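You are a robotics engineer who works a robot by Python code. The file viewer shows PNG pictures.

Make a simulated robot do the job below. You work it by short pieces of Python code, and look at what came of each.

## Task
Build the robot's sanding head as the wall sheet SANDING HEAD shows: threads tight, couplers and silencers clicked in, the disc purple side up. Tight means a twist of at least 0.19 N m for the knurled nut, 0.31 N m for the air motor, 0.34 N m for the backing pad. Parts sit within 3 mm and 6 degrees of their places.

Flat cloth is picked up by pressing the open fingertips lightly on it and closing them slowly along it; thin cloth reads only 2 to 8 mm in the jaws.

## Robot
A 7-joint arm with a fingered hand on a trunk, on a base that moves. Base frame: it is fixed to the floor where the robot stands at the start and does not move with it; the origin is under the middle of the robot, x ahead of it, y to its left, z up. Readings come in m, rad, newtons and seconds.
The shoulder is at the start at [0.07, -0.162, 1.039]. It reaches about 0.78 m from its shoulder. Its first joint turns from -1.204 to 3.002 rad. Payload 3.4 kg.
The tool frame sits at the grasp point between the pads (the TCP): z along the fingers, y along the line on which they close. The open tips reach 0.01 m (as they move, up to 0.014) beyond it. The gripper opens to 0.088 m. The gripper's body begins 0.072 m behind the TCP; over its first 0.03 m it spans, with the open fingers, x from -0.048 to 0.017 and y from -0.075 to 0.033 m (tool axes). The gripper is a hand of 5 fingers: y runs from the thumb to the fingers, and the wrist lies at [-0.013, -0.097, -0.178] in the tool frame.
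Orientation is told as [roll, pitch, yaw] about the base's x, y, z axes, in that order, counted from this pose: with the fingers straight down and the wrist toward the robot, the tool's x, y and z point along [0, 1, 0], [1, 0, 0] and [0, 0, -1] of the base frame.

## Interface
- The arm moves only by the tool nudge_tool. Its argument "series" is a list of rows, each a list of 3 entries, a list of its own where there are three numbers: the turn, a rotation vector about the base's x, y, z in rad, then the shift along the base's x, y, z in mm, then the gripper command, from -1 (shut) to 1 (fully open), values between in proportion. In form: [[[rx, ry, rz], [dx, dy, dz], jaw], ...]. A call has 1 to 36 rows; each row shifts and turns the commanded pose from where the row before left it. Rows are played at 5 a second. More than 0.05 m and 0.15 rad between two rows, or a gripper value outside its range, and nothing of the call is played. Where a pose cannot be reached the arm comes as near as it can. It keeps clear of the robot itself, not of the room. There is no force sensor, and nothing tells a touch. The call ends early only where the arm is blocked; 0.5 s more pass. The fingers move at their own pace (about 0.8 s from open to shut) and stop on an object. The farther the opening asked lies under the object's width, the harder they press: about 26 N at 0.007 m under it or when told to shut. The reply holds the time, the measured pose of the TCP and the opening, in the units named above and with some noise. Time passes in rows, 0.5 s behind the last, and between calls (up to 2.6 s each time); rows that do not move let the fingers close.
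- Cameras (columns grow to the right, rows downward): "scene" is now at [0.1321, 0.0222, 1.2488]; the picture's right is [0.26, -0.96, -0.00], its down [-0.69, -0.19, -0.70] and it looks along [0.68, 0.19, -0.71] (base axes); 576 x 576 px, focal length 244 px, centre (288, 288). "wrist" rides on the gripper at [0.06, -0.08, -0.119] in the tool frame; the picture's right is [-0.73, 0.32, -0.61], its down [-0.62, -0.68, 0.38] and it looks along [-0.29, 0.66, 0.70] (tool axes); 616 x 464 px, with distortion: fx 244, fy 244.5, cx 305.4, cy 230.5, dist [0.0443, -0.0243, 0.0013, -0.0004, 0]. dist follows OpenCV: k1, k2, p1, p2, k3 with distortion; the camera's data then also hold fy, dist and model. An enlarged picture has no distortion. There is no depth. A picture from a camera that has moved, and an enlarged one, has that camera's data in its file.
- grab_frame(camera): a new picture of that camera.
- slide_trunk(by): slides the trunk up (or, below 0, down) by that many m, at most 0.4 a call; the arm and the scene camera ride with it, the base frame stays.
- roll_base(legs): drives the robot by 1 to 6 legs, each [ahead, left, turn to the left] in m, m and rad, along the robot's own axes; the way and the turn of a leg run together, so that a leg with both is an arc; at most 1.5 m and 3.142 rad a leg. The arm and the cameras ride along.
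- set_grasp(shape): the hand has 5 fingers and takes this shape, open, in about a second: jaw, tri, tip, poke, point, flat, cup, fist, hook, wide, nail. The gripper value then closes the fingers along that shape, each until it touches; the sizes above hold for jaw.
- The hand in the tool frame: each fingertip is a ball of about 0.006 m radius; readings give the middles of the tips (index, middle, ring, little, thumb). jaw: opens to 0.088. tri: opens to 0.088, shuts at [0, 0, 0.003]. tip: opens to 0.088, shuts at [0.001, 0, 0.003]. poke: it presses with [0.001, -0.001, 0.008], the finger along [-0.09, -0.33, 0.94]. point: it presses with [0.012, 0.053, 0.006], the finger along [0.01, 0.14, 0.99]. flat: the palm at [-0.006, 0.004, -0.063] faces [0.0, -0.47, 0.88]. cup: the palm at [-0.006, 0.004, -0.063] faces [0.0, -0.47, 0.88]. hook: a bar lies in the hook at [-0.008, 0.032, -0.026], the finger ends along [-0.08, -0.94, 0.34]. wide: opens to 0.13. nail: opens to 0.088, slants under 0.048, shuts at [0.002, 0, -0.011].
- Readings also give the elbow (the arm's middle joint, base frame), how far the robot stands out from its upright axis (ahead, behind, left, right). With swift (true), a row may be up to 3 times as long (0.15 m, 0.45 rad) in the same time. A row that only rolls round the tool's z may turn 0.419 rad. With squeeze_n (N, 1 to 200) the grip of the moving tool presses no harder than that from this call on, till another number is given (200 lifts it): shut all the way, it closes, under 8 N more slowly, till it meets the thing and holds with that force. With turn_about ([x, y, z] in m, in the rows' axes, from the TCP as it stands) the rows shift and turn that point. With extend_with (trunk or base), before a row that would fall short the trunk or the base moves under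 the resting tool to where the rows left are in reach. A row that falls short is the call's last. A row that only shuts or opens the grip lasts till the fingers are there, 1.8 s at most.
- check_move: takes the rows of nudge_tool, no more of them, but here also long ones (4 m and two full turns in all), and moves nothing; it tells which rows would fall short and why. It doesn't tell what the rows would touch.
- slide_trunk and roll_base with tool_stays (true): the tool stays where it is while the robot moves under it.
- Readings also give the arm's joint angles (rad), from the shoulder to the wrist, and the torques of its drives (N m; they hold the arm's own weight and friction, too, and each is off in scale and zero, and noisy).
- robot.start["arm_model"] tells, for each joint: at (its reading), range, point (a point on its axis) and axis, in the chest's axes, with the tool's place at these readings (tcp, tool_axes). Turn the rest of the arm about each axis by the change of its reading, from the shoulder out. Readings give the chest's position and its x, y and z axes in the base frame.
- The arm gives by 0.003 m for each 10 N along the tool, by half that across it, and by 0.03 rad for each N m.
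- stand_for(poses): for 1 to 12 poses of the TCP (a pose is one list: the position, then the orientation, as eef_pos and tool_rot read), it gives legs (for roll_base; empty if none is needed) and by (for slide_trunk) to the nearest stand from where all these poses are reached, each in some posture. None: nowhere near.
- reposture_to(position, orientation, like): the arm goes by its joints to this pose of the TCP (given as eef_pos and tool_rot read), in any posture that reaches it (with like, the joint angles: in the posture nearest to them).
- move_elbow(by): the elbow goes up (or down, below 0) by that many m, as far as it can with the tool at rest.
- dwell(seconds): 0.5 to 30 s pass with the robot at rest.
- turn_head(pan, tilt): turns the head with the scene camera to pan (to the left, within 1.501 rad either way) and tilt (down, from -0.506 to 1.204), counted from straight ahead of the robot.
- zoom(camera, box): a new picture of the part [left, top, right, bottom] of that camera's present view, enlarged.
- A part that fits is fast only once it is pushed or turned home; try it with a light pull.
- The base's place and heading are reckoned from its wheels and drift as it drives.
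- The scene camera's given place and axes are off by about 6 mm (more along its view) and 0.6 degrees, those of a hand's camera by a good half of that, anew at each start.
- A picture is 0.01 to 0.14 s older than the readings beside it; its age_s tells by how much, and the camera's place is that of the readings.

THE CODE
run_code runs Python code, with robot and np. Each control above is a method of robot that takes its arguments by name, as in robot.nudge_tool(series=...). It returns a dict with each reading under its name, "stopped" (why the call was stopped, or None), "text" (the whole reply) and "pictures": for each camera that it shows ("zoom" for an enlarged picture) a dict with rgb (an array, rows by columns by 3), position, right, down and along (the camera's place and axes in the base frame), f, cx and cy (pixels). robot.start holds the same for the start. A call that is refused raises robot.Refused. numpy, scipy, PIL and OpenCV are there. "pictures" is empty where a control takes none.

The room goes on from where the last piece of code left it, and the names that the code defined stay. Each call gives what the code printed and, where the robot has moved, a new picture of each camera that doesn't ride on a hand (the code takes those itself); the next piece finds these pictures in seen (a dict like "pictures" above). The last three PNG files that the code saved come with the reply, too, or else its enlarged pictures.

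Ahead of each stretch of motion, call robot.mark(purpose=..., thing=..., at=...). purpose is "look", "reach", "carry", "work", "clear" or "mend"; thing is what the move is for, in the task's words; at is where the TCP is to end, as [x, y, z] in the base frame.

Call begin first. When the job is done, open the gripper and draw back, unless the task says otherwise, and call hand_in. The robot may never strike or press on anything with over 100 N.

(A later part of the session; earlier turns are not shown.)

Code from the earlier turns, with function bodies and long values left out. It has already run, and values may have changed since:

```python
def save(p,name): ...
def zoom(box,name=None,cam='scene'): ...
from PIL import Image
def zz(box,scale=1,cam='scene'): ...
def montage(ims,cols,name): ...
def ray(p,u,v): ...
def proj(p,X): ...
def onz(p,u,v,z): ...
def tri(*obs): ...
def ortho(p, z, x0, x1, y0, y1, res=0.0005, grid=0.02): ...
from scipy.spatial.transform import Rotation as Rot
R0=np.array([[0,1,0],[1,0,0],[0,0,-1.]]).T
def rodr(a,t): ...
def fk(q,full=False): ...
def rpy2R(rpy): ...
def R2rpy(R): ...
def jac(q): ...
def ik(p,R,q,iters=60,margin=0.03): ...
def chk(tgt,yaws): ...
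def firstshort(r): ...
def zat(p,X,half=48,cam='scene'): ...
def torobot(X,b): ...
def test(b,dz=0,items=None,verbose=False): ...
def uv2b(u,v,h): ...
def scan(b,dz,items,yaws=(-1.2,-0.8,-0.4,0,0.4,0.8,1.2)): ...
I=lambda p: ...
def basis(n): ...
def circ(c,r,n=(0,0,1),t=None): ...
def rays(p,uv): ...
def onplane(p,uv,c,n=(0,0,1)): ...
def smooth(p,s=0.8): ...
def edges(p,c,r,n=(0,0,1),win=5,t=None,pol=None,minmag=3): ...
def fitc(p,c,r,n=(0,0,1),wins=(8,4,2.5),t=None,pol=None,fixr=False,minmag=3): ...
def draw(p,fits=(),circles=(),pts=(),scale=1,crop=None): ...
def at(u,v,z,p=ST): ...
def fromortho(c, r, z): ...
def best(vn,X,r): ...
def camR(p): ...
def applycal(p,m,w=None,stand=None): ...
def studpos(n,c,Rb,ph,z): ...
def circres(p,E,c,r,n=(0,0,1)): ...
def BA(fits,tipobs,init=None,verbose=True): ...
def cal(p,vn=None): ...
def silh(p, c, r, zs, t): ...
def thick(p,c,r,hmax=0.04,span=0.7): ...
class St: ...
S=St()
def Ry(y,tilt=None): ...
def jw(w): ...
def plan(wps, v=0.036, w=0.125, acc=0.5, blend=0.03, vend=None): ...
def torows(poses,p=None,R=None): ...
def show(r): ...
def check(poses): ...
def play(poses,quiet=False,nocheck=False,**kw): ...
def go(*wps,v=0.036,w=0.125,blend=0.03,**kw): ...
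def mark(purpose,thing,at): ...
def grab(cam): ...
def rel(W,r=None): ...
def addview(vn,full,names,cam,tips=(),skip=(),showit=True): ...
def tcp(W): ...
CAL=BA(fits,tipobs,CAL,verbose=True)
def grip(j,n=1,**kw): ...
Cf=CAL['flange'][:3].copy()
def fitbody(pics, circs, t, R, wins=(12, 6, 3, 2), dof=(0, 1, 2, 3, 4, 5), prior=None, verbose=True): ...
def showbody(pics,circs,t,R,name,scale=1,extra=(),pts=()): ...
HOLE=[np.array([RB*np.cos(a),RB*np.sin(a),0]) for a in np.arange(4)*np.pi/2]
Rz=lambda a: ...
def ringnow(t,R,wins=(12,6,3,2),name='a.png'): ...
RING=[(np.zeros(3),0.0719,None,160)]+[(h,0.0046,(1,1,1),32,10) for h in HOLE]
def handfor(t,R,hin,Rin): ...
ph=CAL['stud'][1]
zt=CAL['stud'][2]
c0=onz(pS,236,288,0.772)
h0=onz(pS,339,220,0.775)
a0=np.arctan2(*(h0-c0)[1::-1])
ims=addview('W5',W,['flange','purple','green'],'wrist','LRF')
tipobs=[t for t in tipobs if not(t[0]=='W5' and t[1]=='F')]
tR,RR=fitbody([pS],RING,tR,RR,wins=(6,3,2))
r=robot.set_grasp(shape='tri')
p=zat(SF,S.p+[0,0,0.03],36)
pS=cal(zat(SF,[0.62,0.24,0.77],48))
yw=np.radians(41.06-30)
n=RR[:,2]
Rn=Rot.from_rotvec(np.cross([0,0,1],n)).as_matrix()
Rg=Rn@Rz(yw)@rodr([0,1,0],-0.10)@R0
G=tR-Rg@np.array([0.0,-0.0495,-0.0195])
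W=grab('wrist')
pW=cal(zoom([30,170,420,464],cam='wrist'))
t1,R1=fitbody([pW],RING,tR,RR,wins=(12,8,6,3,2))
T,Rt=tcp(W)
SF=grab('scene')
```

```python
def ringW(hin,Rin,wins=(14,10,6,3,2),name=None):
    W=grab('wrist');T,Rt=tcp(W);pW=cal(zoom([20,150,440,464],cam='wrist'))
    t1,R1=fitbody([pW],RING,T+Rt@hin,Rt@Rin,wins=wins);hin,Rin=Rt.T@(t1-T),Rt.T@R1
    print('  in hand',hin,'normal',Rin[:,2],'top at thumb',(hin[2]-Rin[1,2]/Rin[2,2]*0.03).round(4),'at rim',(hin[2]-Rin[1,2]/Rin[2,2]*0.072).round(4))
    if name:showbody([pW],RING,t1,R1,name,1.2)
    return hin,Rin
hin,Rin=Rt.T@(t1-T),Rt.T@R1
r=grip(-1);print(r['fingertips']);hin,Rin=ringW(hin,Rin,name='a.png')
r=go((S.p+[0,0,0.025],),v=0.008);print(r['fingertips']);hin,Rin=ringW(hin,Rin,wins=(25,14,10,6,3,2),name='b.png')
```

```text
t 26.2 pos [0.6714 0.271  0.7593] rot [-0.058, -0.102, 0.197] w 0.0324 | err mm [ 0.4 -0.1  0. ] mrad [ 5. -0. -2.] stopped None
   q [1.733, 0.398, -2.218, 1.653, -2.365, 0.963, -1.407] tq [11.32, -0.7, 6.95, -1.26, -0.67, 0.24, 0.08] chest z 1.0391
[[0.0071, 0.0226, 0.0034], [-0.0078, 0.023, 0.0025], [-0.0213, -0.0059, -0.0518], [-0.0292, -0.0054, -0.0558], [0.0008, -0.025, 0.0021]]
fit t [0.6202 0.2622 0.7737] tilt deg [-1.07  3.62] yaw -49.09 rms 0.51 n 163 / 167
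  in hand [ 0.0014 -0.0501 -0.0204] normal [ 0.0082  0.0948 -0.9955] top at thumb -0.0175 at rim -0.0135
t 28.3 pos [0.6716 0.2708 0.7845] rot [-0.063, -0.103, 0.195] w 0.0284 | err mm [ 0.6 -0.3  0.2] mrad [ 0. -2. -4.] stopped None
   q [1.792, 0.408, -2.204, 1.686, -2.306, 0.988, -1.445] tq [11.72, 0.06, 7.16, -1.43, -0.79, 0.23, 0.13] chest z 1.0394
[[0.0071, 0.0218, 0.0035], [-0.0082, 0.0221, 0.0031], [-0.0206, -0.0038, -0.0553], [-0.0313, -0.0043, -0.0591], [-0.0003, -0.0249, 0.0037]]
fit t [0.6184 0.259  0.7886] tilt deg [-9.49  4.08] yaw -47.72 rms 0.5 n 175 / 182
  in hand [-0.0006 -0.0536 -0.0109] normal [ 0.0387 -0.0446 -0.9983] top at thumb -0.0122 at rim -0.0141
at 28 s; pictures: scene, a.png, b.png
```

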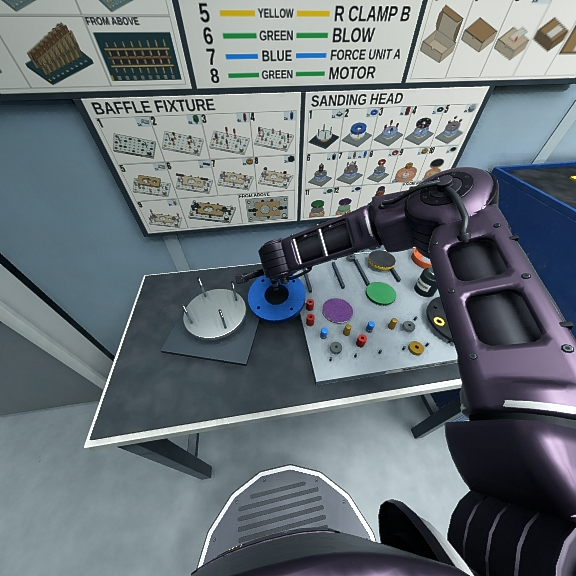

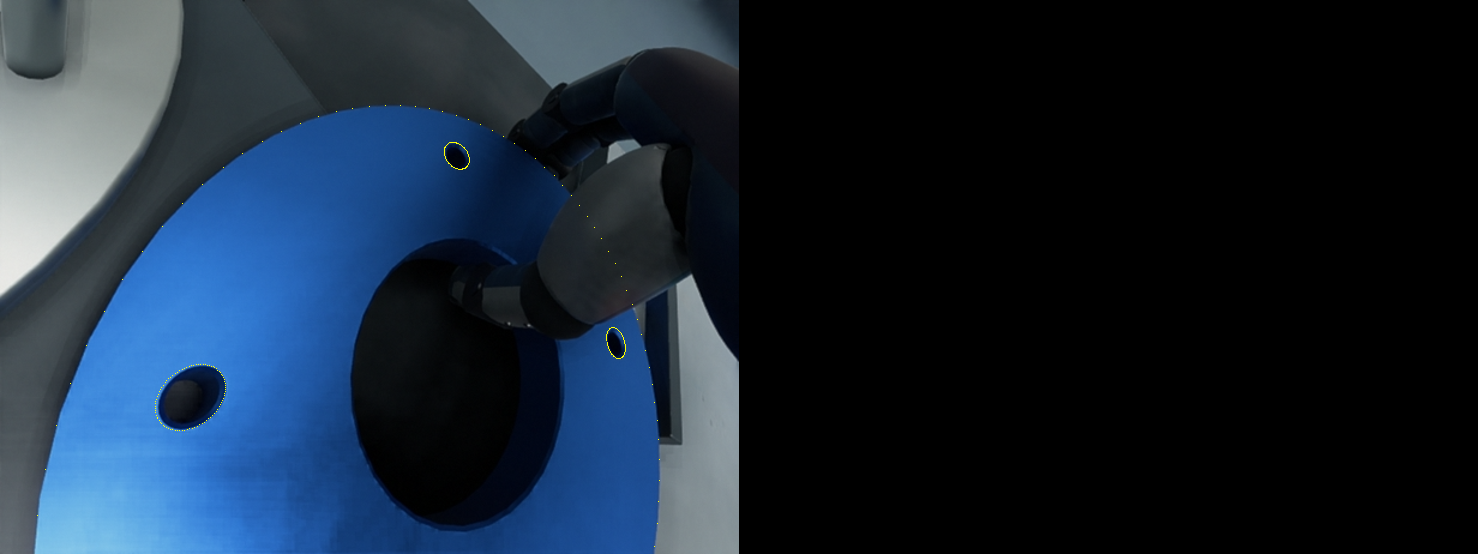

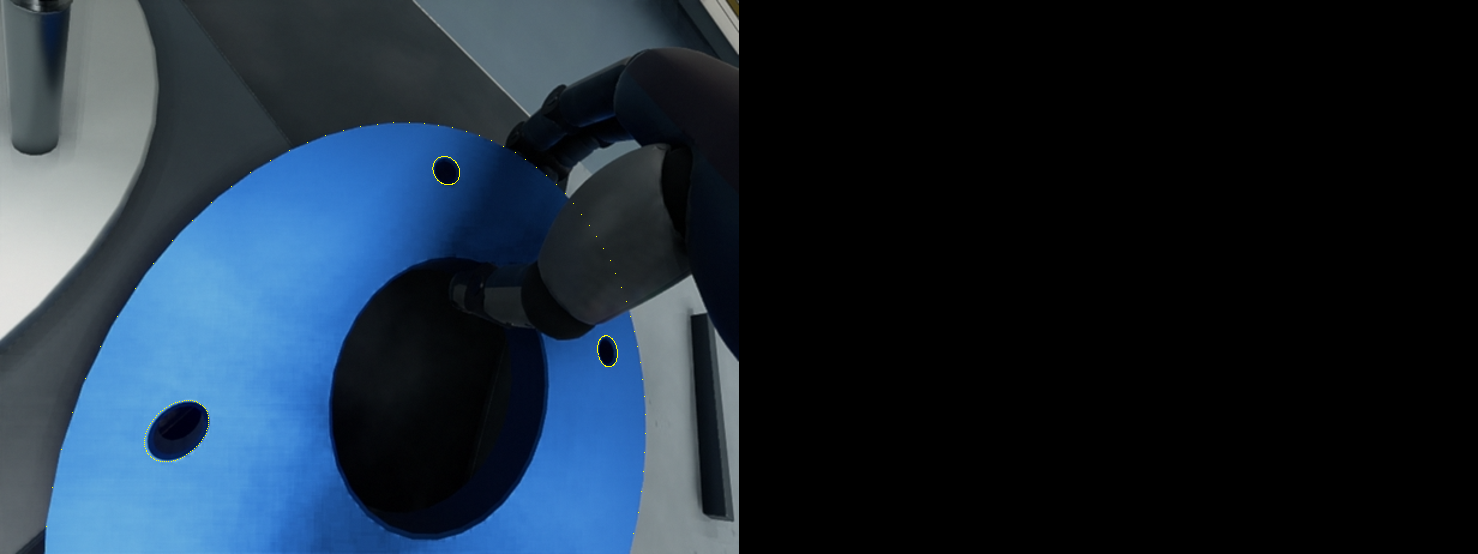

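```python
def yawof(R): return np.arctan2(R[1,0],R[0,0])
T,Rt=tcp(grab('wrist'));tcur=T+Rt@hin
print(np.degrees(yawof(Rt@Rin)))
phR=ph-np.pi/2
P,Rh=handfor([tcur[0]-0.005,tcur[1],0.845],Rz(phR),hin,Rin);print(P,R2rpy(Rh))
mark('carry','blue ring',[Cf[0]+0.053,Cf[1]+0.007,0.795])
r=go((P,Rh),v=0.014,w=0.04);print(r['fingertips']);hin,Rin=ringW(hin,Rin,wins=(25,14,10,6,3,2),name='b.png')
```

```text
-47.71518029516288
[0.666  0.266  0.8318] [0.0387 0.0446 0.1129]
t 30.3 pos [0.6667 0.2661 0.8328] rot [0.038, 0.045, 0.114] w 0.0282 | err mm [0.7 0.1 1. ] mrad [-1.  0.  1.] stopped None
   q [1.902, 0.457, -2.157, 1.651, -1.955, 0.951, -1.614] tq [11.43, -1.21, 7.56, -2.53, -0.63, -0.21, 0.13] chest z 1.0392
[[0.0071, 0.0218, 0.0035], [-0.0082, 0.0221, 0.0031], [-0.0206, -0.0038, -0.0553], [-0.0313, -0.0043, -0.0591], [-0.0007, -0.0257, 0.0029]]
fit t [0.6132 0.2559 0.8441] tilt deg [-0.17 -0.79] yaw -50.92 rms 0.5 n 169 / 177
  in hand [-0.0019 -0.0535 -0.0104] normal [ 0.028  -0.0493 -0.9984] top at thumb -0.0118 at rim -0.0139
at 30 s; pictures: scene, b.png
```

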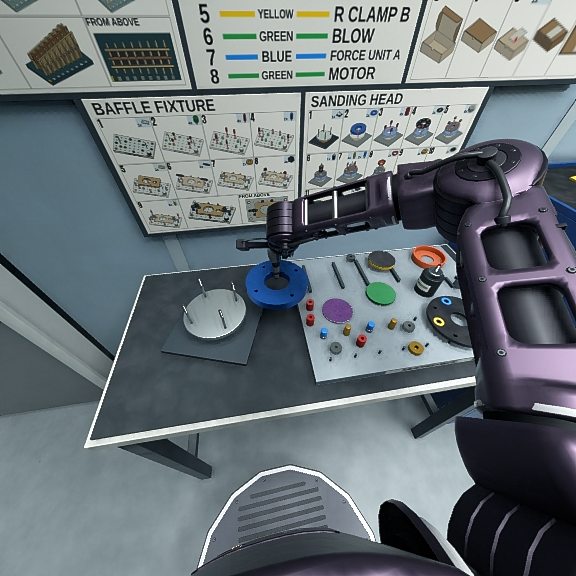

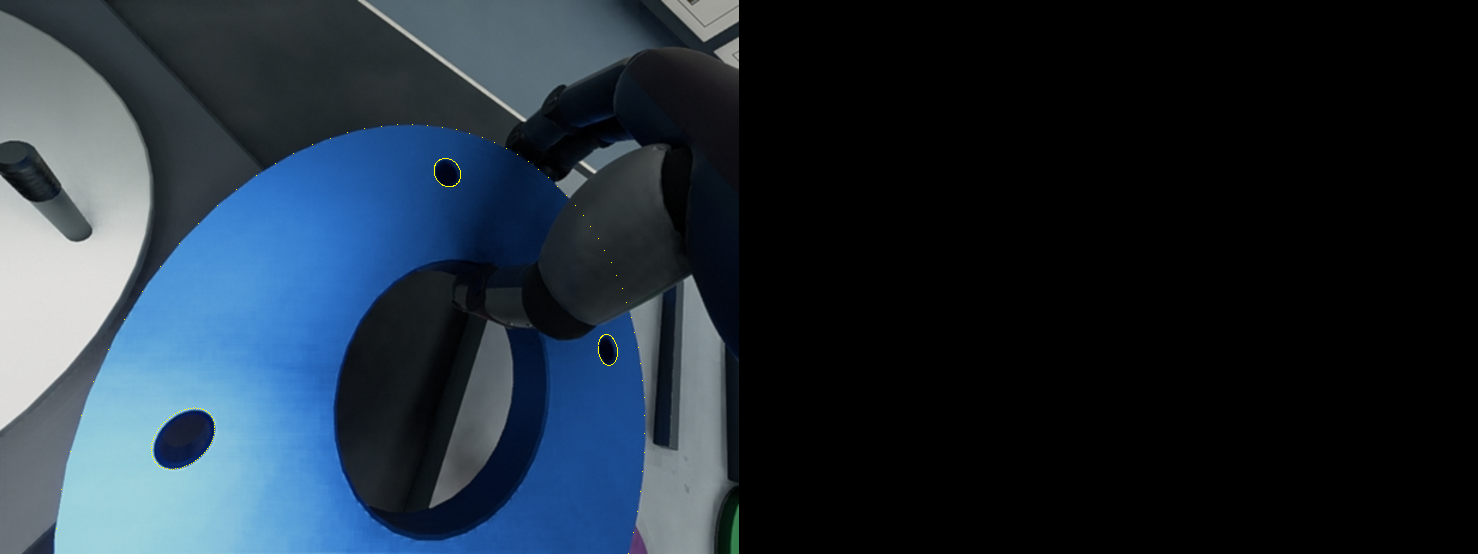

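```python
tgt=np.r_[Cf[:2],zt+0.018+0.009]
P,Rh=handfor(tgt,Rz(phR),hin,Rin)
r=go(([S.p[0]-0.004,S.p[1]+0.015,P[2]+0.014],Rh),(P+[0.004,-0.02,0.012],),(P,),v=0.018,w=0.05,blend=0.015);print(r['fingertips'])
hin,Rin=ringW(hin,Rin,wins=(25,14,10,6,3,2))
W=grab('wrist');SF=grab('scene');pW=cal(zoom([20,150,440,464],cam='wrist'));pS=cal(zat(SF,[Cf[0],Cf[1],0.84],56))
T,Rt=tcp(W);STUD=[studpos(n,Cf,*CAL['stud']) for n in 'FLNR']
showbody([pS,pW],RING,T+Rt@hin,Rt@Rin,'a.png',1.2,extra=[(Cf,0.0717)],pts=STUD)
```

```text
t 33.6 pos [0.6154 0.408  0.8662] rot [0.028, 0.051, 0.1] w 0.0279 | err mm [ 0.8 -0.3  0.5] mrad [-0.  2.  2.] stopped None
   q [1.906, 0.063, -2.026, 1.438, -1.801, 1.136, -1.518] tq [11.45, 1.5, 6.76, -3.49, -0.65, -0.14, 0.01] chest z 1.0394
[[0.0071, 0.0218, 0.0035], [-0.0082, 0.0221, 0.0031], [-0.0206, -0.0038, -0.0553], [-0.0313, -0.0043, -0.0591], [-0.0002, -0.0253, 0.0027]]
fit t [0.5622 0.4011 0.878 ] tilt deg [-0.4  -0.26] yaw -52.44 rms 0.53 n 172 / 180
  in hand [-0.0008 -0.0533 -0.0099] normal [ 0.0253 -0.057  -0.9981] top at thumb -0.0116 at rim -0.014
at 34 s; pictures: scene, a.png
```

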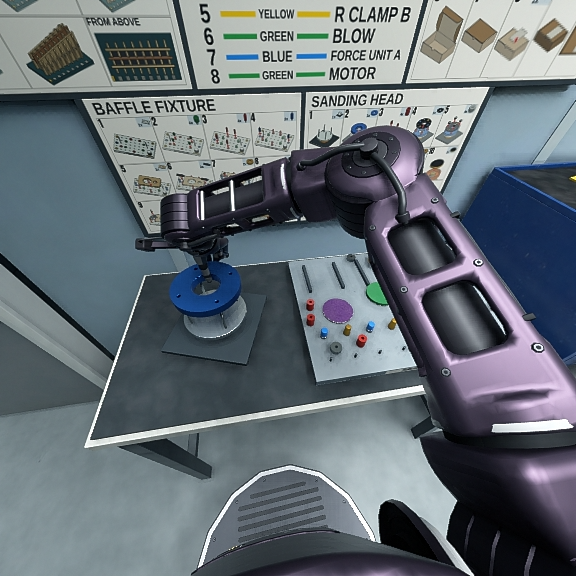

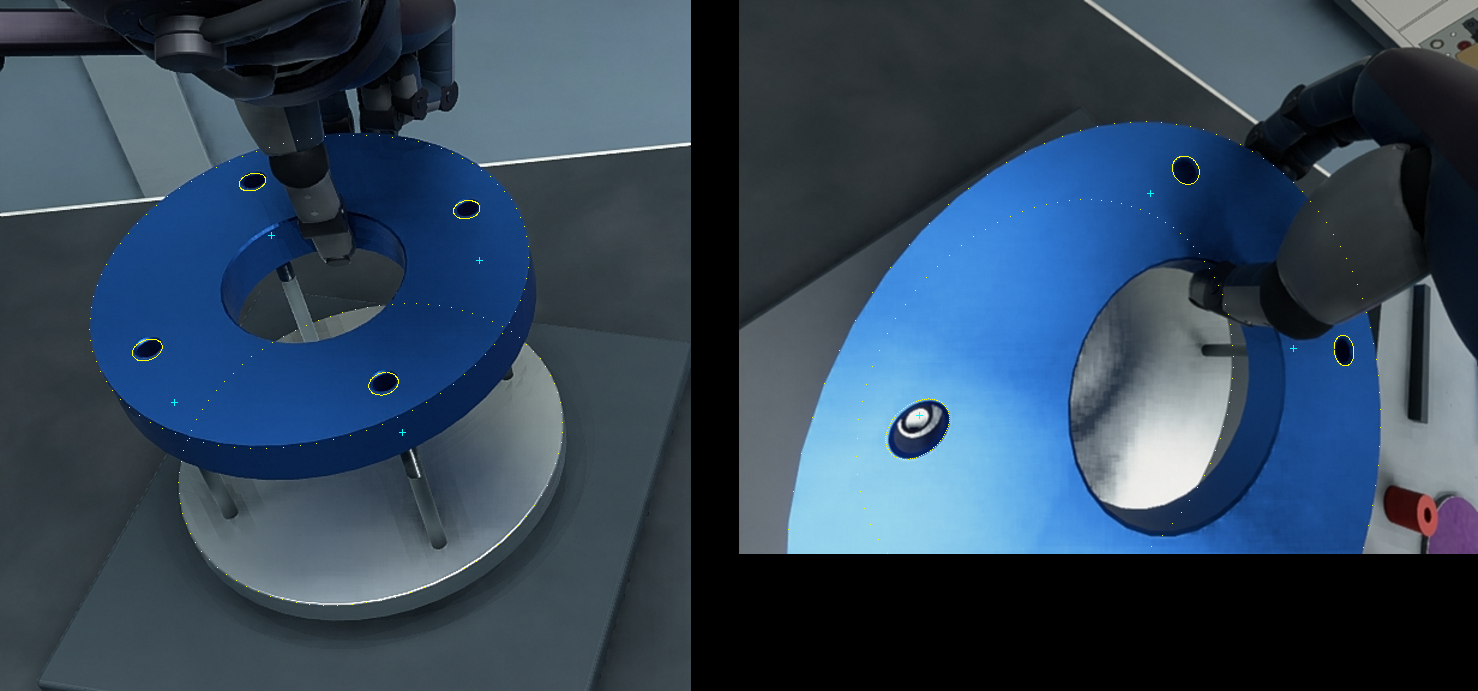

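```python
def locS(p,win=(4,2.5),t=None):
    f=fitc(p,Cf,0.0717,wins=win,fixr=True,t=t);d=Cf-f['c'];q=dict(p);q['position']=p['position']+d;print('  scene shift',np.round(d*1000,2),f['n']);return q
pS2=locS(pS,t=np.radians(np.linspace(130,290,90)))
tS,RS=fitbody([pS2],RING,T+Rt@hin,Rt@Rin,wins=(6,3,2))
tJ,RJ=fitbody([pS2,pW],RING,T+Rt@hin,Rt@Rin,wins=(6,3,2))
for nm,(t,R) in dict(S=(tS,RS),W=(T+Rt@hin,Rt@Rin),J=(tJ,RJ)).items():
    print(nm,[np.round((t+R@(HOLE[(i+1)%4]-[0,0,0.018])-STUD[i])*1000,1) for i in range(4)])
u,v=proj(cal(W),STUD[1])[0];p=cal(zoom([u-51,v-30,u+51,v+47],cam='wrist'))
t,R=T+Rt@hin,Rt@Rin
draw(p,circles=[(t+R@HOLE[2],0.0046,R[:,2]),(t+R@(HOLE[2]-[0,0,0.017]),0.0036,R[:,2]),(STUD[1],0.002)],scale=1.5).save('a.png')
```

```text
scene shift [-0.09  0.05  0.  ] 90
fit t [0.5625 0.401  0.879 ] tilt deg [-0.35 -0.18] yaw -52.49 rms 0.41 n 248 / 248
fit t [0.5624 0.401  0.8785] tilt deg [ 0.22 -0.5 ] yaw -52.57 rms 0.66 n 363 / 397
S [array([ 0.8, -0.4,  9.7]), array([0.9, 0.5, 9.2]), array([0.1, 0.5, 8.9]), array([ 0. , -0.3,  9.4])]
W [array([ 0.5, -0.2,  8.8]), array([0.6, 0.6, 8.3]), array([-0.2,  0.6,  7.9]), array([-0.3, -0.1,  8.4])]
J [array([ 0.6, -0.3,  9. ]), array([0.7, 0.7, 9.4]), array([-0.3,  0.7,  8.7]), array([-0.3, -0.2,  8.4])]
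at 34 s; pictures: a.png
```

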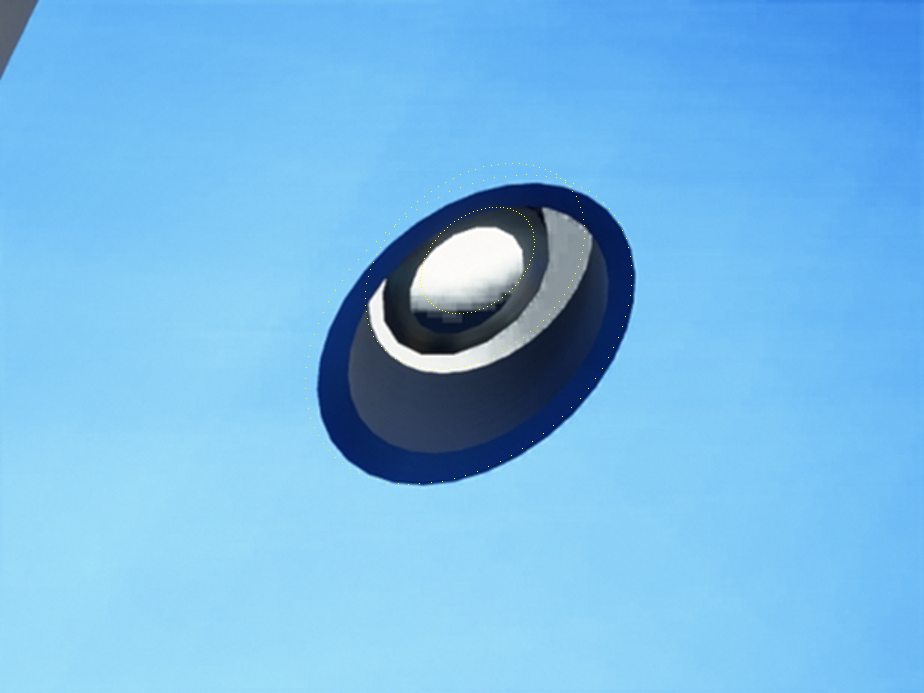

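```python
def delta(t,R,t2,R2):
    # commanded hand pose that takes a held body from (t,R) to (t2,R2)
    D=R2@R.T;return np.array(t2)+D@(S.p-t),D@S.R
tm=(tS+T+Rt@hin)/2
P,Rh=delta(tm,RS,np.r_[Cf[:2],tm[2]-0.004],Rz(phR))
r=go((P,Rh),(P-[0,0,0.014],),v=0.004,blend=0.001)
hin,Rin=ringW(hin,Rin,name='b.png')
SF=grab('scene');pS=locS(cal(zat(SF,[Cf[0],Cf[1],0.83],56)),t=np.radians(np.linspace(130,290,90)));T,Rt=tcp(grab('wrist'))
tS,RS=fitbody([pS],RING,T+Rt@hin,Rt@Rin,wins=(6,3,2));print([np.round((tS+RS@(HOLE[(i+1)%4]-[0,0,0.018])-STUD[i])*1000,1) for i in range(4)]);save(pS,'a.png')
```

```text
t 35.3 pos [0.6143 0.4086 0.846 ] rot [0.031, 0.06, 0.111] w 0.0281 | err mm [ 0.  -0.1 -1.4] mrad [5. 5. 3.] stopped None
   q [1.888, 0.051, -2.065, 1.429, -1.805, 1.093, -1.508] tq [11.56, 1.5, 6.66, -3.1, -0.73, -0.06, 0.14] chest z 1.0388
fit t [0.5626 0.4024 0.8599] tilt deg [ 0.21 -0.47] yaw -52.07 rms 0.49 n 170 / 177
  in hand [-0.0009 -0.0533 -0.0098] normal [ 0.0221 -0.0568 -0.9981] top at thumb -0.0115 at rim -0.0139
  scene shift [-0.06 -0.07  0.  ] 89
fit t [0.5629 0.4012 0.8612] tilt deg [ 0.08 -0.47] yaw -51.88 rms 0.42 n 246 / 246
[array([ 0.7,  0.5, -8.2]), array([ 0.7,  0.4, -8. ]), array([ 0.7,  0.4, -8.7]), array([ 0.7,  0.4, -8.9])]
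at 35 s; pictures: scene, b.png, a.png
```

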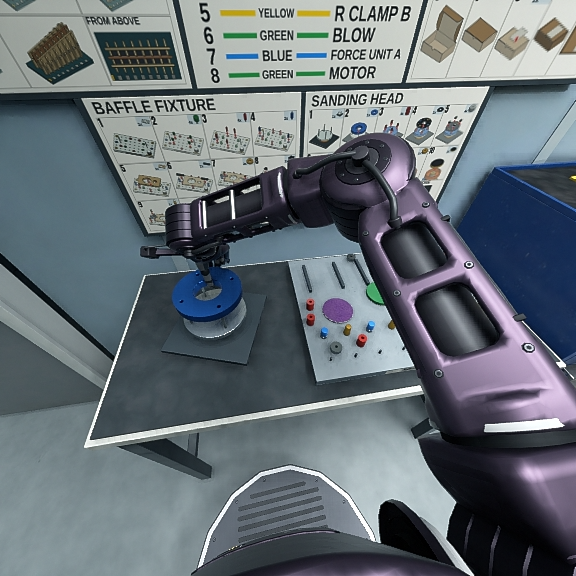

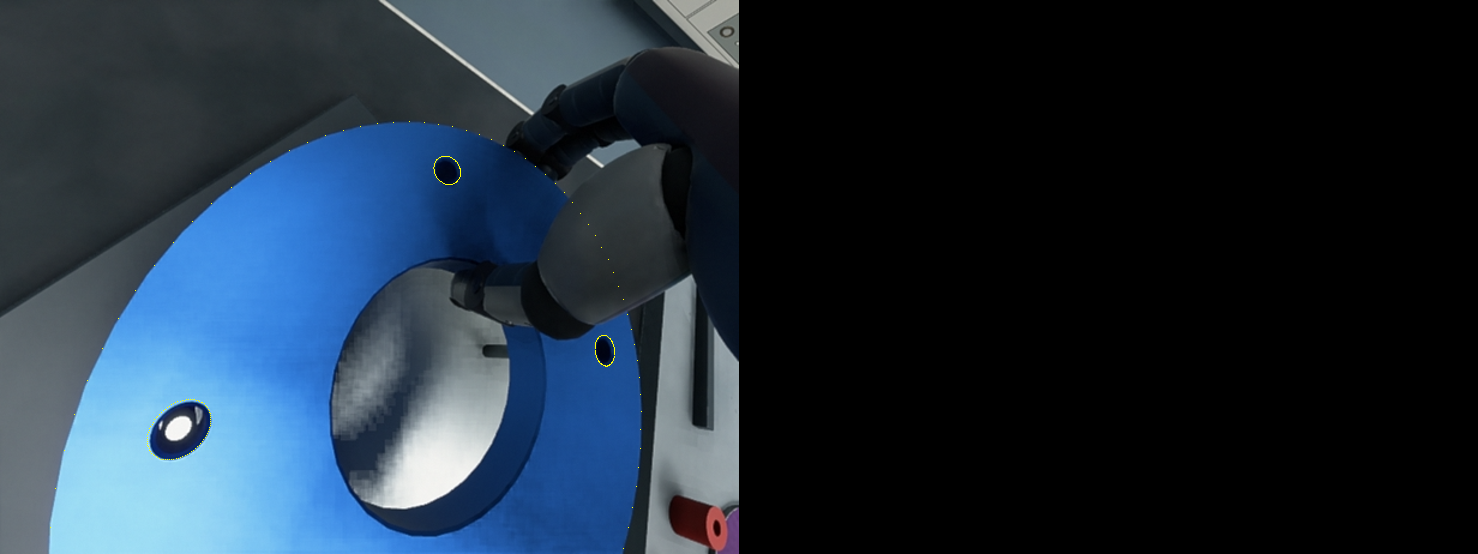

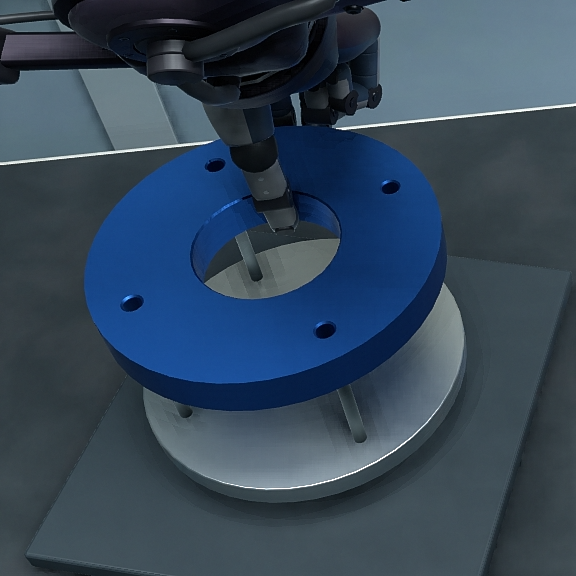

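```python
r=go((S.p+[-0.0005,-0.0004,-0.053],),v=0.009)
hin,Rin=ringW(hin,Rin,name='b.png')
SF=grab('scene');pS=cal(zat(SF,[Cf[0],Cf[1],0.82],56));T,Rt=tcp(grab('wrist'))
tS,RS=fitbody([pS],RING,T+Rt@hin,Rt@Rin,wins=(6,3,2));save(pS,'a.png')
```

```text
t 37.4 pos [0.6131 0.4076 0.7954] rot [0.031, 0.06, 0.11] w 0.0276 | err mm [-0.7 -0.7  1. ] mrad [5. 5. 2.] stopped None
   q [1.754, 0.051, -2.063, 1.415, -1.948, 1.087, -1.445] tq [11.7, 0.95, 6.71, -2.51, -0.64, 0.01, 0.01] chest z 1.0389
fit t [0.5622 0.4009 0.8072] tilt deg [ 0.2  -1.33] yaw -51.35 rms 0.47 n 154 / 156
  in hand [-0.0012 -0.0531 -0.0097] normal [ 0.0068 -0.0578 -0.9983] top at thumb -0.0115 at rim -0.0139
fit t [0.562  0.4003 0.8078] tilt deg [ 0.08 -1.04] yaw -51.41 rms 0.39 n 253 / 259
at 37 s; pictures: scene, b.png, a.png
```

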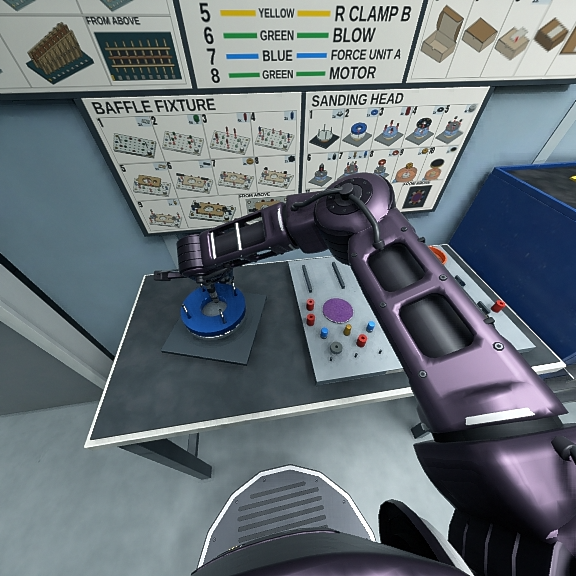

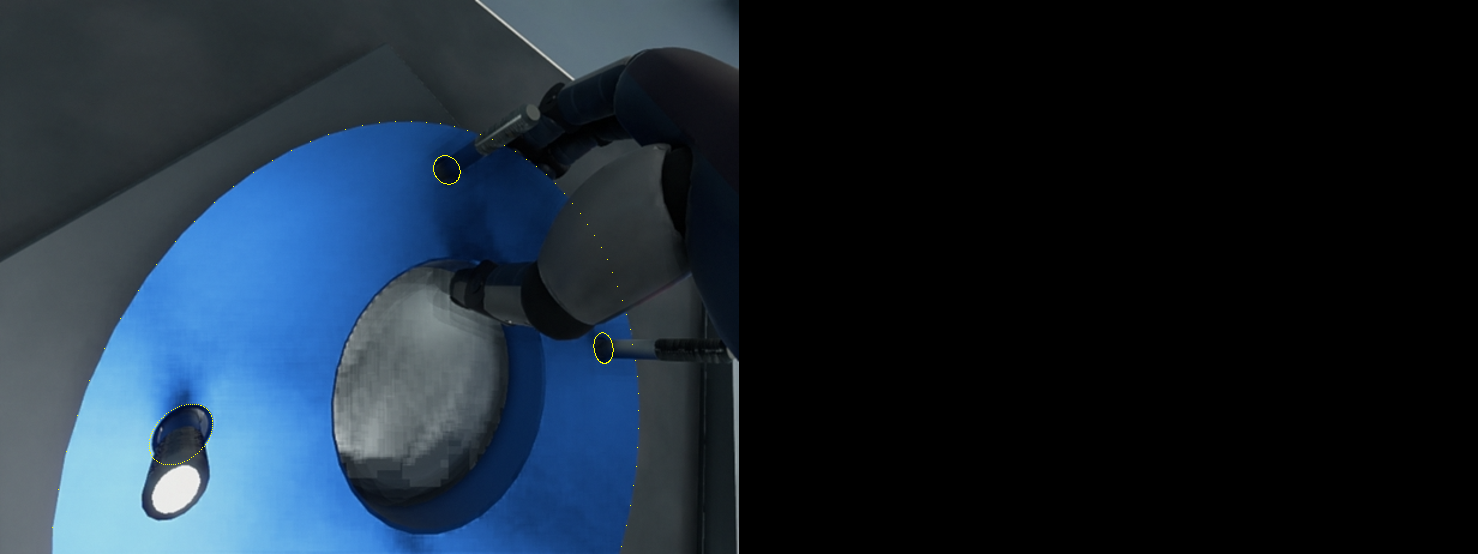

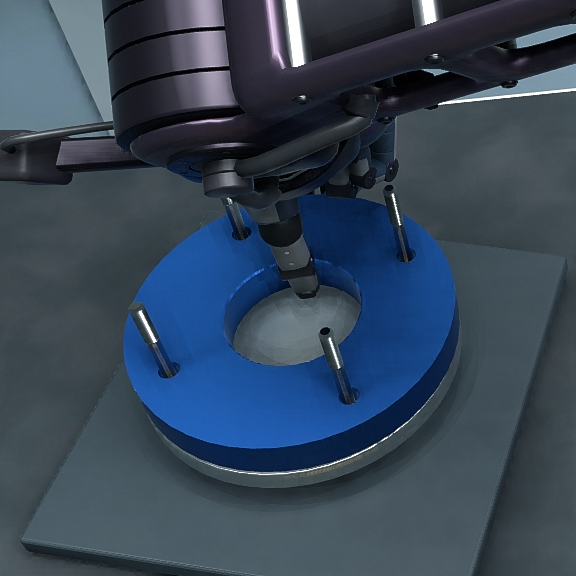

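```python
def held(n,j): return [(S.p,S.R,j)]*n
X=CAL['sp1'][:3];yw=-0.5
def grasp_pose(X,yw,off):  # off: where X is to lie in the tool frame
    R=Ry(yw) if np.isscalar(yw) else yw;return np.array(X)-R@np.array(off),R
G,Rg=grasp_pose(X,yw,[0,0.001,-0.007])
mark('clear','blue ring',S.p+[0,0,0.085])
play(held(1,jw(0.056)),nocheck=True,quiet=True)
mark('reach','red spacer 1',G)
go((S.p+[0,0,0.085],None,jw(0.056)),([0.615,0.30,0.875],-0.2,jw(0.046)),(G+[0,0,0.04],Rg,jw(0.040)),v=0.034,blend=0.025)
W=grab('wrist');save(W,'b.png');SF=grab('scene');print(S.last['fingertips'])
pS=cal(zat(SF,[Cf[0],Cf[1],0.81],48));save(pS,'a.png')
tS,RS=fitbody([pS],RING[:1],np.r_[Cf[:2],0.8044],Rz(phR),wins=(6,3,2),dof=(0,1,2))
f=fitc(pS,np.r_[Cf[:2],0.8044],0.0719);print(f['c'],f['r'],thick(pS,f['c'],0.0719))
```

```text
t 41.9 pos [0.6035 0.1745 0.8175] rot [0.001, -0.002, -0.502] w 0.0406 | err mm [ 1.4 -1.4  0.8] mrad [-0. -2. -2.] stopped None
   q [2.016, 0.501, -2.321, 1.997, -1.977, 1.323, -0.859] tq [8.51, -1.59, 4.76, -1.47, -0.46, 0.29, -0.08] chest z 1.0382
[[0.0067, 0.0256, 0.0027], [-0.0066, 0.0255, 0.0031], [-0.0207, -0.0064, -0.0468], [-0.0311, -0.0059, -0.0517], [0.0, -0.0273, 0.0024]]
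fit t [0.5621 0.4003 0.8053] tilt deg [0. 0.] yaw -51.9 rms 0.27 n 155 / 155
[0.5629 0.4007 0.8044] 0.0720653502897579 [(0.0003, 65.7), (0.018, 51.0), (0.0193, 11.4), (0.0195, 11.4), (0.0284, 27.0), (0.0286, 25.6), (0.029, 20.7)]
at 42 s; pictures: scene, b.png, a.png
```

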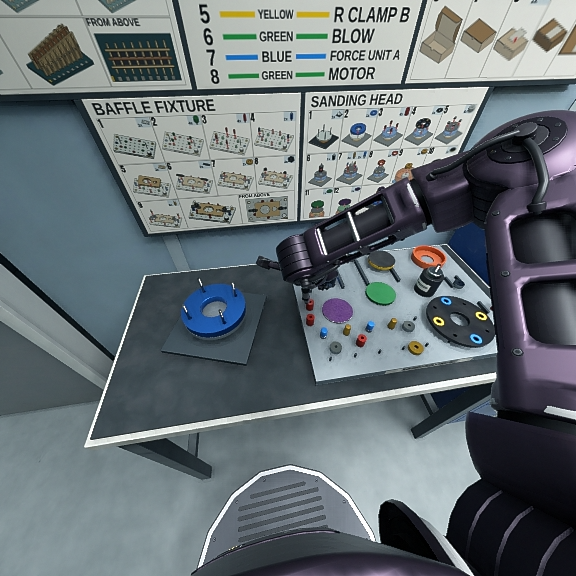

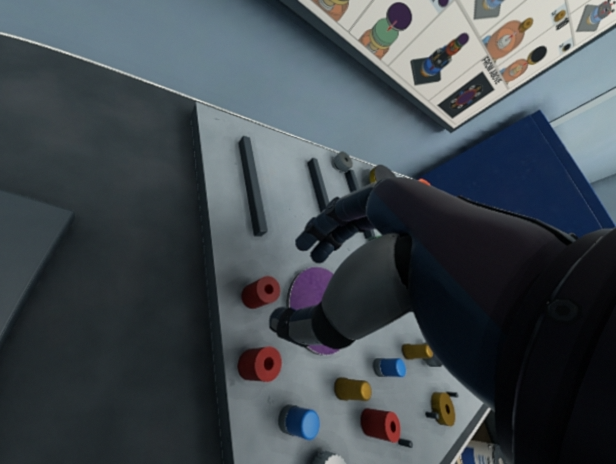

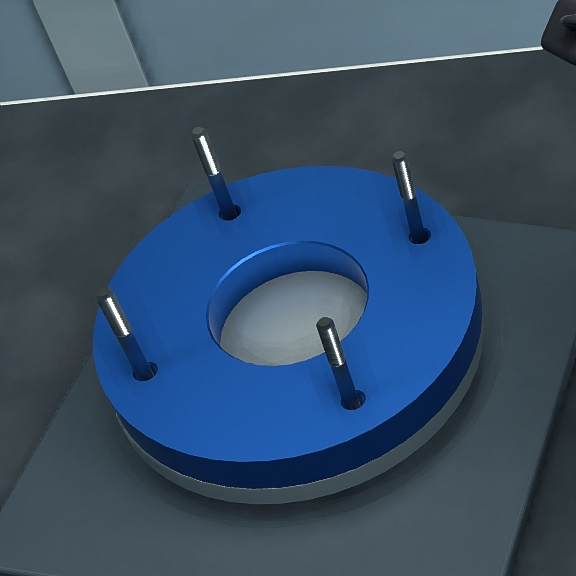

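```python
def tipfit(pc,X,wins=None):
    k=pc['f']/np.linalg.norm(X-pc['position']);best=None
    for pol in ((1,1,1),(-1,-1,-1),(-1,-0.5,0.3),None):
        f=fitc(pc,X,0.002,wins=wins or (max(2,0.0007*k),max(2,0.0004*k),2),pol=pol,minmag=1,fixr=True)
        if f and (best is None or f['n']/(f['rms']+0.2)>best['n']/(best['rms']+0.2)):best=f
    return best
ims=[]
for X in STUD:
    f=tipfit(pS,X);print(np.round((f['c']-X)*1000,2),f['n'],round(f['rms'],2));u,v=f['uv'];ims.append(draw(pS,[f],scale=6,crop=[u-20,v-20,u+20,v+20]))
f=fitc(pS,Cf-[0,0,0.010],0.0719,t=np.radians(np.linspace(150,270,60)),fixr=True,wins=(3,2));print(f['c']-Cf)
ims+=addview('W6',W,['sp1','sp2','sp3','washer'],'wrist');montage(ims,4,'a.png')
print(tcp(W)[0]-S.p)
```

```text
[0.2  0.19 0.  ] 90 0.23
[0.18 0.27 0.  ] 78 0.46
[0.19 0.27 0.  ] 75 0.33
[0.1  0.25 0.  ] 90 0.21
[ 0.0001  0.0002 -0.01  ]
sp1 [-1.76  0.4   0.  ] 0.9965 0.21 86
sp2 [-1.73  0.38  0.  ] 1.0 0.21 86
sp3 [-1.83  0.43  0.  ] 1.0021 0.24 88
washer [-2.05  0.19  0.  ] 1.0023 0.23 85
[-0.0008 -0.002   0.0007]
at 42 s; pictures: a.png
```

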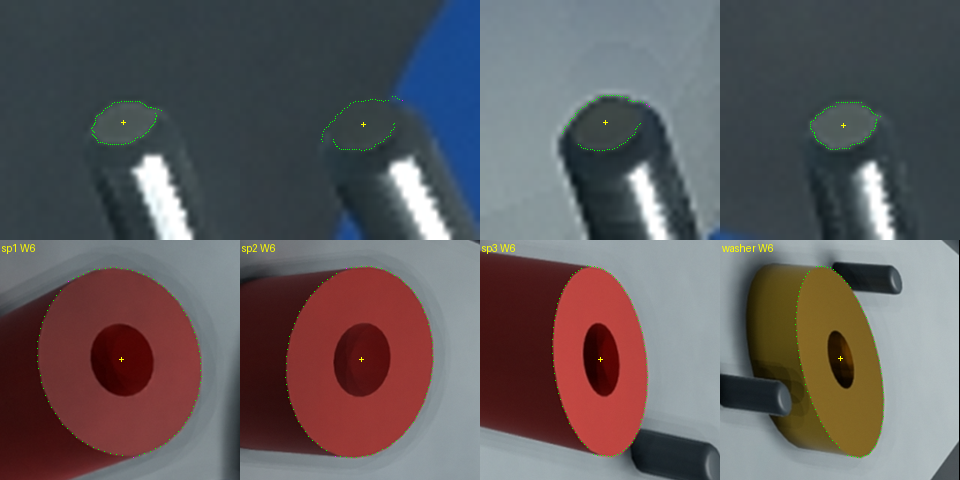

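```python
RINGC=np.array([0.5627,0.4005,0.8044])
def wzoom(W,X,rad,minhalf=51):
    pc=cal(W);uv=proj(pc,np.array(X)+rad*np.vstack([np.eye(3),-np.eye(3)]));u,v=proj(pc,X)[0];h=min(300,max(minhalf,np.abs(uv-[u,v]).max()*1.5))
    u=np.clip(u,h,616-h);v=np.clip(v,h*.75,464-h*.75);return cal(zoom([u-h,v-h*.75,u+h,v+h*.75],cam='wrist'))
def seeW(X,r,W=None,pol=None,t=None,w0=0.003,fixr=False,name=None):
    W=W or grab('wrist');p=wzoom(W,X,r+0.004);k=p['f']/np.linalg.norm(np.array(X)-p['position'])
    f=fitc(p,X,r,wins=(w0*k,0.001*k,4,2.5),pol=pol,t=t,fixr=fixr);print('  seen off mm',np.round((f['c']-X)*1000,1),'r',round(f['r'],5),'n',f['n'],'rms',round(f['rms'],2))
    if name:draw(p,[f]).save(name)
    return f['c'],tcp(W)[0]
def aim(Xs,T,off,R=None):  # commanded position that puts the seen point at 'off' in the tool frame
    R=S.R if R is None else R;return S.p+(Xs-T)-R@np.array(off)
SPOFF=np.array([0,0.001,-0.007])
Xs,T=seeW(CAL['sp1'][:3],0.0095,W)
G=aim(Xs,T,SPOFF);print(G)
r=play(plan([(G,)],v=0.02)+[(G,S.R,-1)],squeeze_n=14);print(r['fingertips'])
save(zoom([250,210,390,340],cam='wrist'),'a.png')
X=STUD[0];H=X+[0,0,0.025+0.012];P,Rh=grasp_pose(H,0.15,SPOFF)
mark('carry','red spacer 1',[P[0],P[1],0.8224])
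r=go((S.p+[0,0,0.05],),([0.61,0.31,P[2]+0.012],-0.05),(P+[0,-0.03,0.008],Rh),(P,),blend=0.025);print(r['fingertips'])
W=grab('wrist');SF=grab('scene');pW=wzoom(W,X+[0,0,0.015],0.035);pS=cal(zat(SF,X-[0.01,0.01,0.01],48))
montage([I(pS),I(pW)],2,'b.png');save(W,'c.png')
```

```text
seen off mm [-1.8  0.4  0. ] r 0.00944 n 86 rms 0.22
[0.6011 0.1783 0.776 ]
t 44.7 pos [0.6002 0.1767 0.776 ] rot [-0.002, -0.001, -0.499] w 0.0122 | err mm [-0.9 -1.6 -0. ] mrad [-2.  0.  1.] stopped None
   q [1.925, 0.461, -2.361, 1.965, -2.058, 1.288, -0.78] tq [8.57, -1.8, 4.67, -1.09, -0.46, 0.3, -0.01] chest z 1.0389
[[0.007, 0.0088, 0.0026], [-0.0063, 0.0097, 0.0028], [-0.0211, -0.0063, -0.0475], [-0.0297, -0.0066, -0.0528], [-0.0007, -0.0136, 0.002]]
t 47.7 pos [0.6043 0.4339 0.8818] rot [0.001, 0.001, 0.147] w 0.0002 | err mm [-1.5 -1.9  0.2] mrad [ 1.  1. -3.] stopped None
   q [1.951, -0.03, -2.044, 1.398, -1.78, 1.134, -1.527] tq [10.3, 2.72, 4.78, -2.05, -0.54, -0.04, 0.04] chest z 1.0396
[[0.0074, 0.0025, 0.0029], [-0.0081, 0.0002, 0.0024], [-0.0207, -0.006, -0.0517], [-0.03, -0.0067, -0.0573], [0.0006, -0.0011, 0.0007]]
at 48 s; pictures: scene, a.png, b.png, c.png
```

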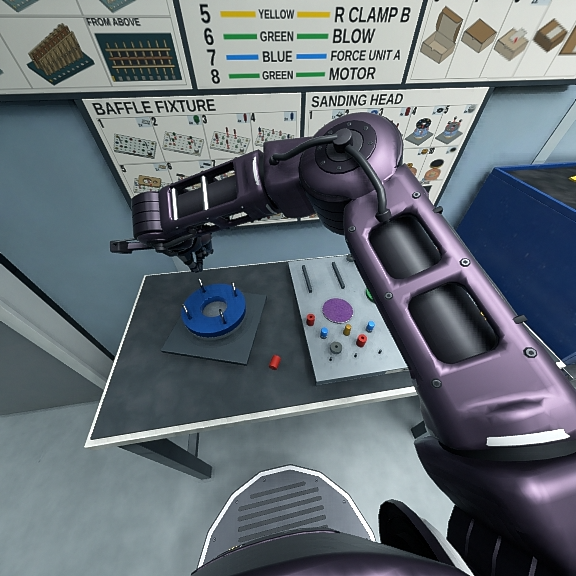

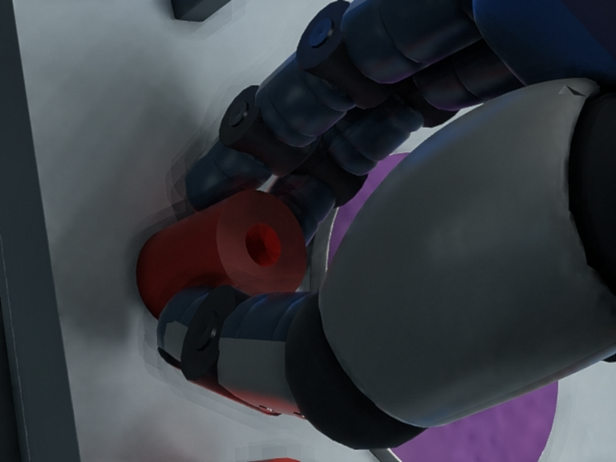

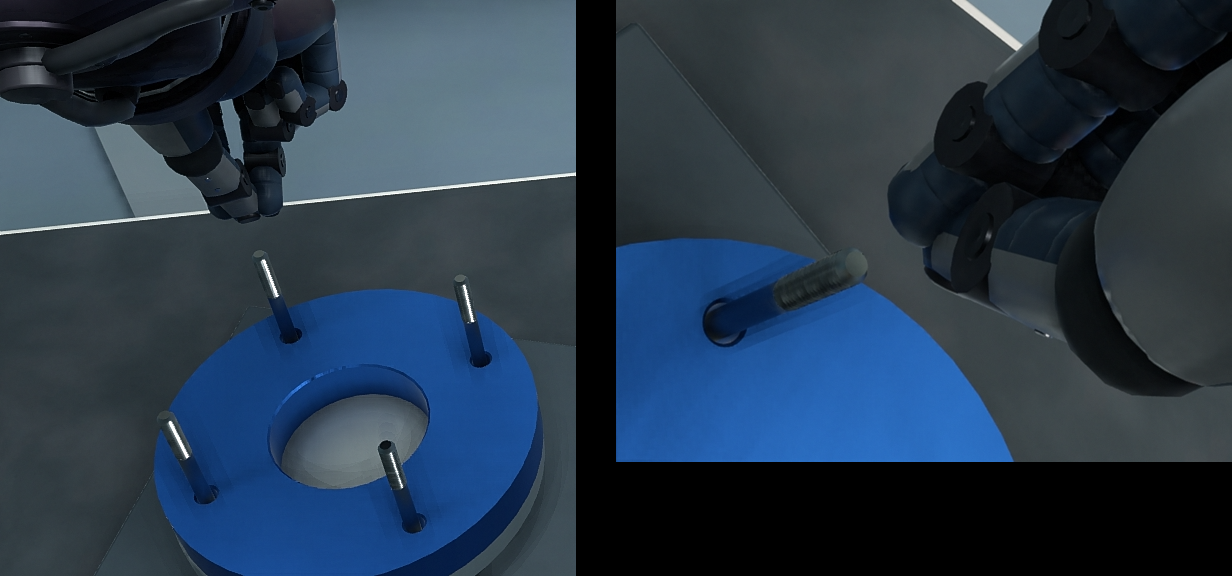

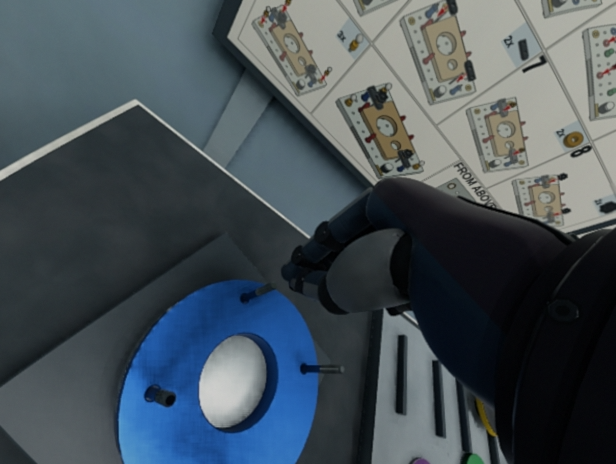

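```python
def toolcam(p,W):
    # the same picture with its camera given in the tool frame
    T,Rt=tcp(W);q=dict(p);q.update(position=Rt.T@(p['position']-T),right=Rt.T@p['right'],down=Rt.T@p['down'],along=Rt.T@p['along']);return q
p=toolcam(cal(zoom([250,210,390,340],cam='wrist')),W);pnow=dict(p);p={k:v for k,v in p.items() if not k.startswith('_sm')};p['rgb']=np.array(Image.open('a.png').convert('RGB'))
f=fitc(p,[0,0.001,-0.007],0.0095,wins=(20,10,4,2.5));print(f['c'],f['r'],f['n'])
tips=np.array([[0.007, 0.0088, 0.0026], [-0.0063, 0.0097, 0.0028],[-0.0007, -0.0136, 0.002]])
def ball(p,X,r):
    d=X-p['position'];return (X,r,d/np.linalg.norm(d))
im=draw(p,[f],circles=[(f['c']+[0,0,0.025],0.0095)]+[ball(p,x,0.006) for x in tips],pts=list(tips),scale=2)
im=Image.fromarray((255*(np.array(im)/255.)**0.6).astype(np.uint8));im.save('d.png')
tn=np.array(r['fingertips'])[[0,1,4]]
im=draw(pnow,circles=[ball(p,x,0.006) for x in tn],pts=list(tn),scale=2);Image.fromarray((255*(np.array(im)/255.)**0.6).astype(np.uint8)).save('e.png')
pS=cal(zoom([250,338,298,386]));save(pS,'f.png');print(onz(pS,288,288,0.749))
```

```text
[-0.0016 -0.0017 -0.007 ] 0.009509805690122624 65
[0.4589 0.255  0.749 ]
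at 48 s; pictures: d.png, e.png, f.png
```

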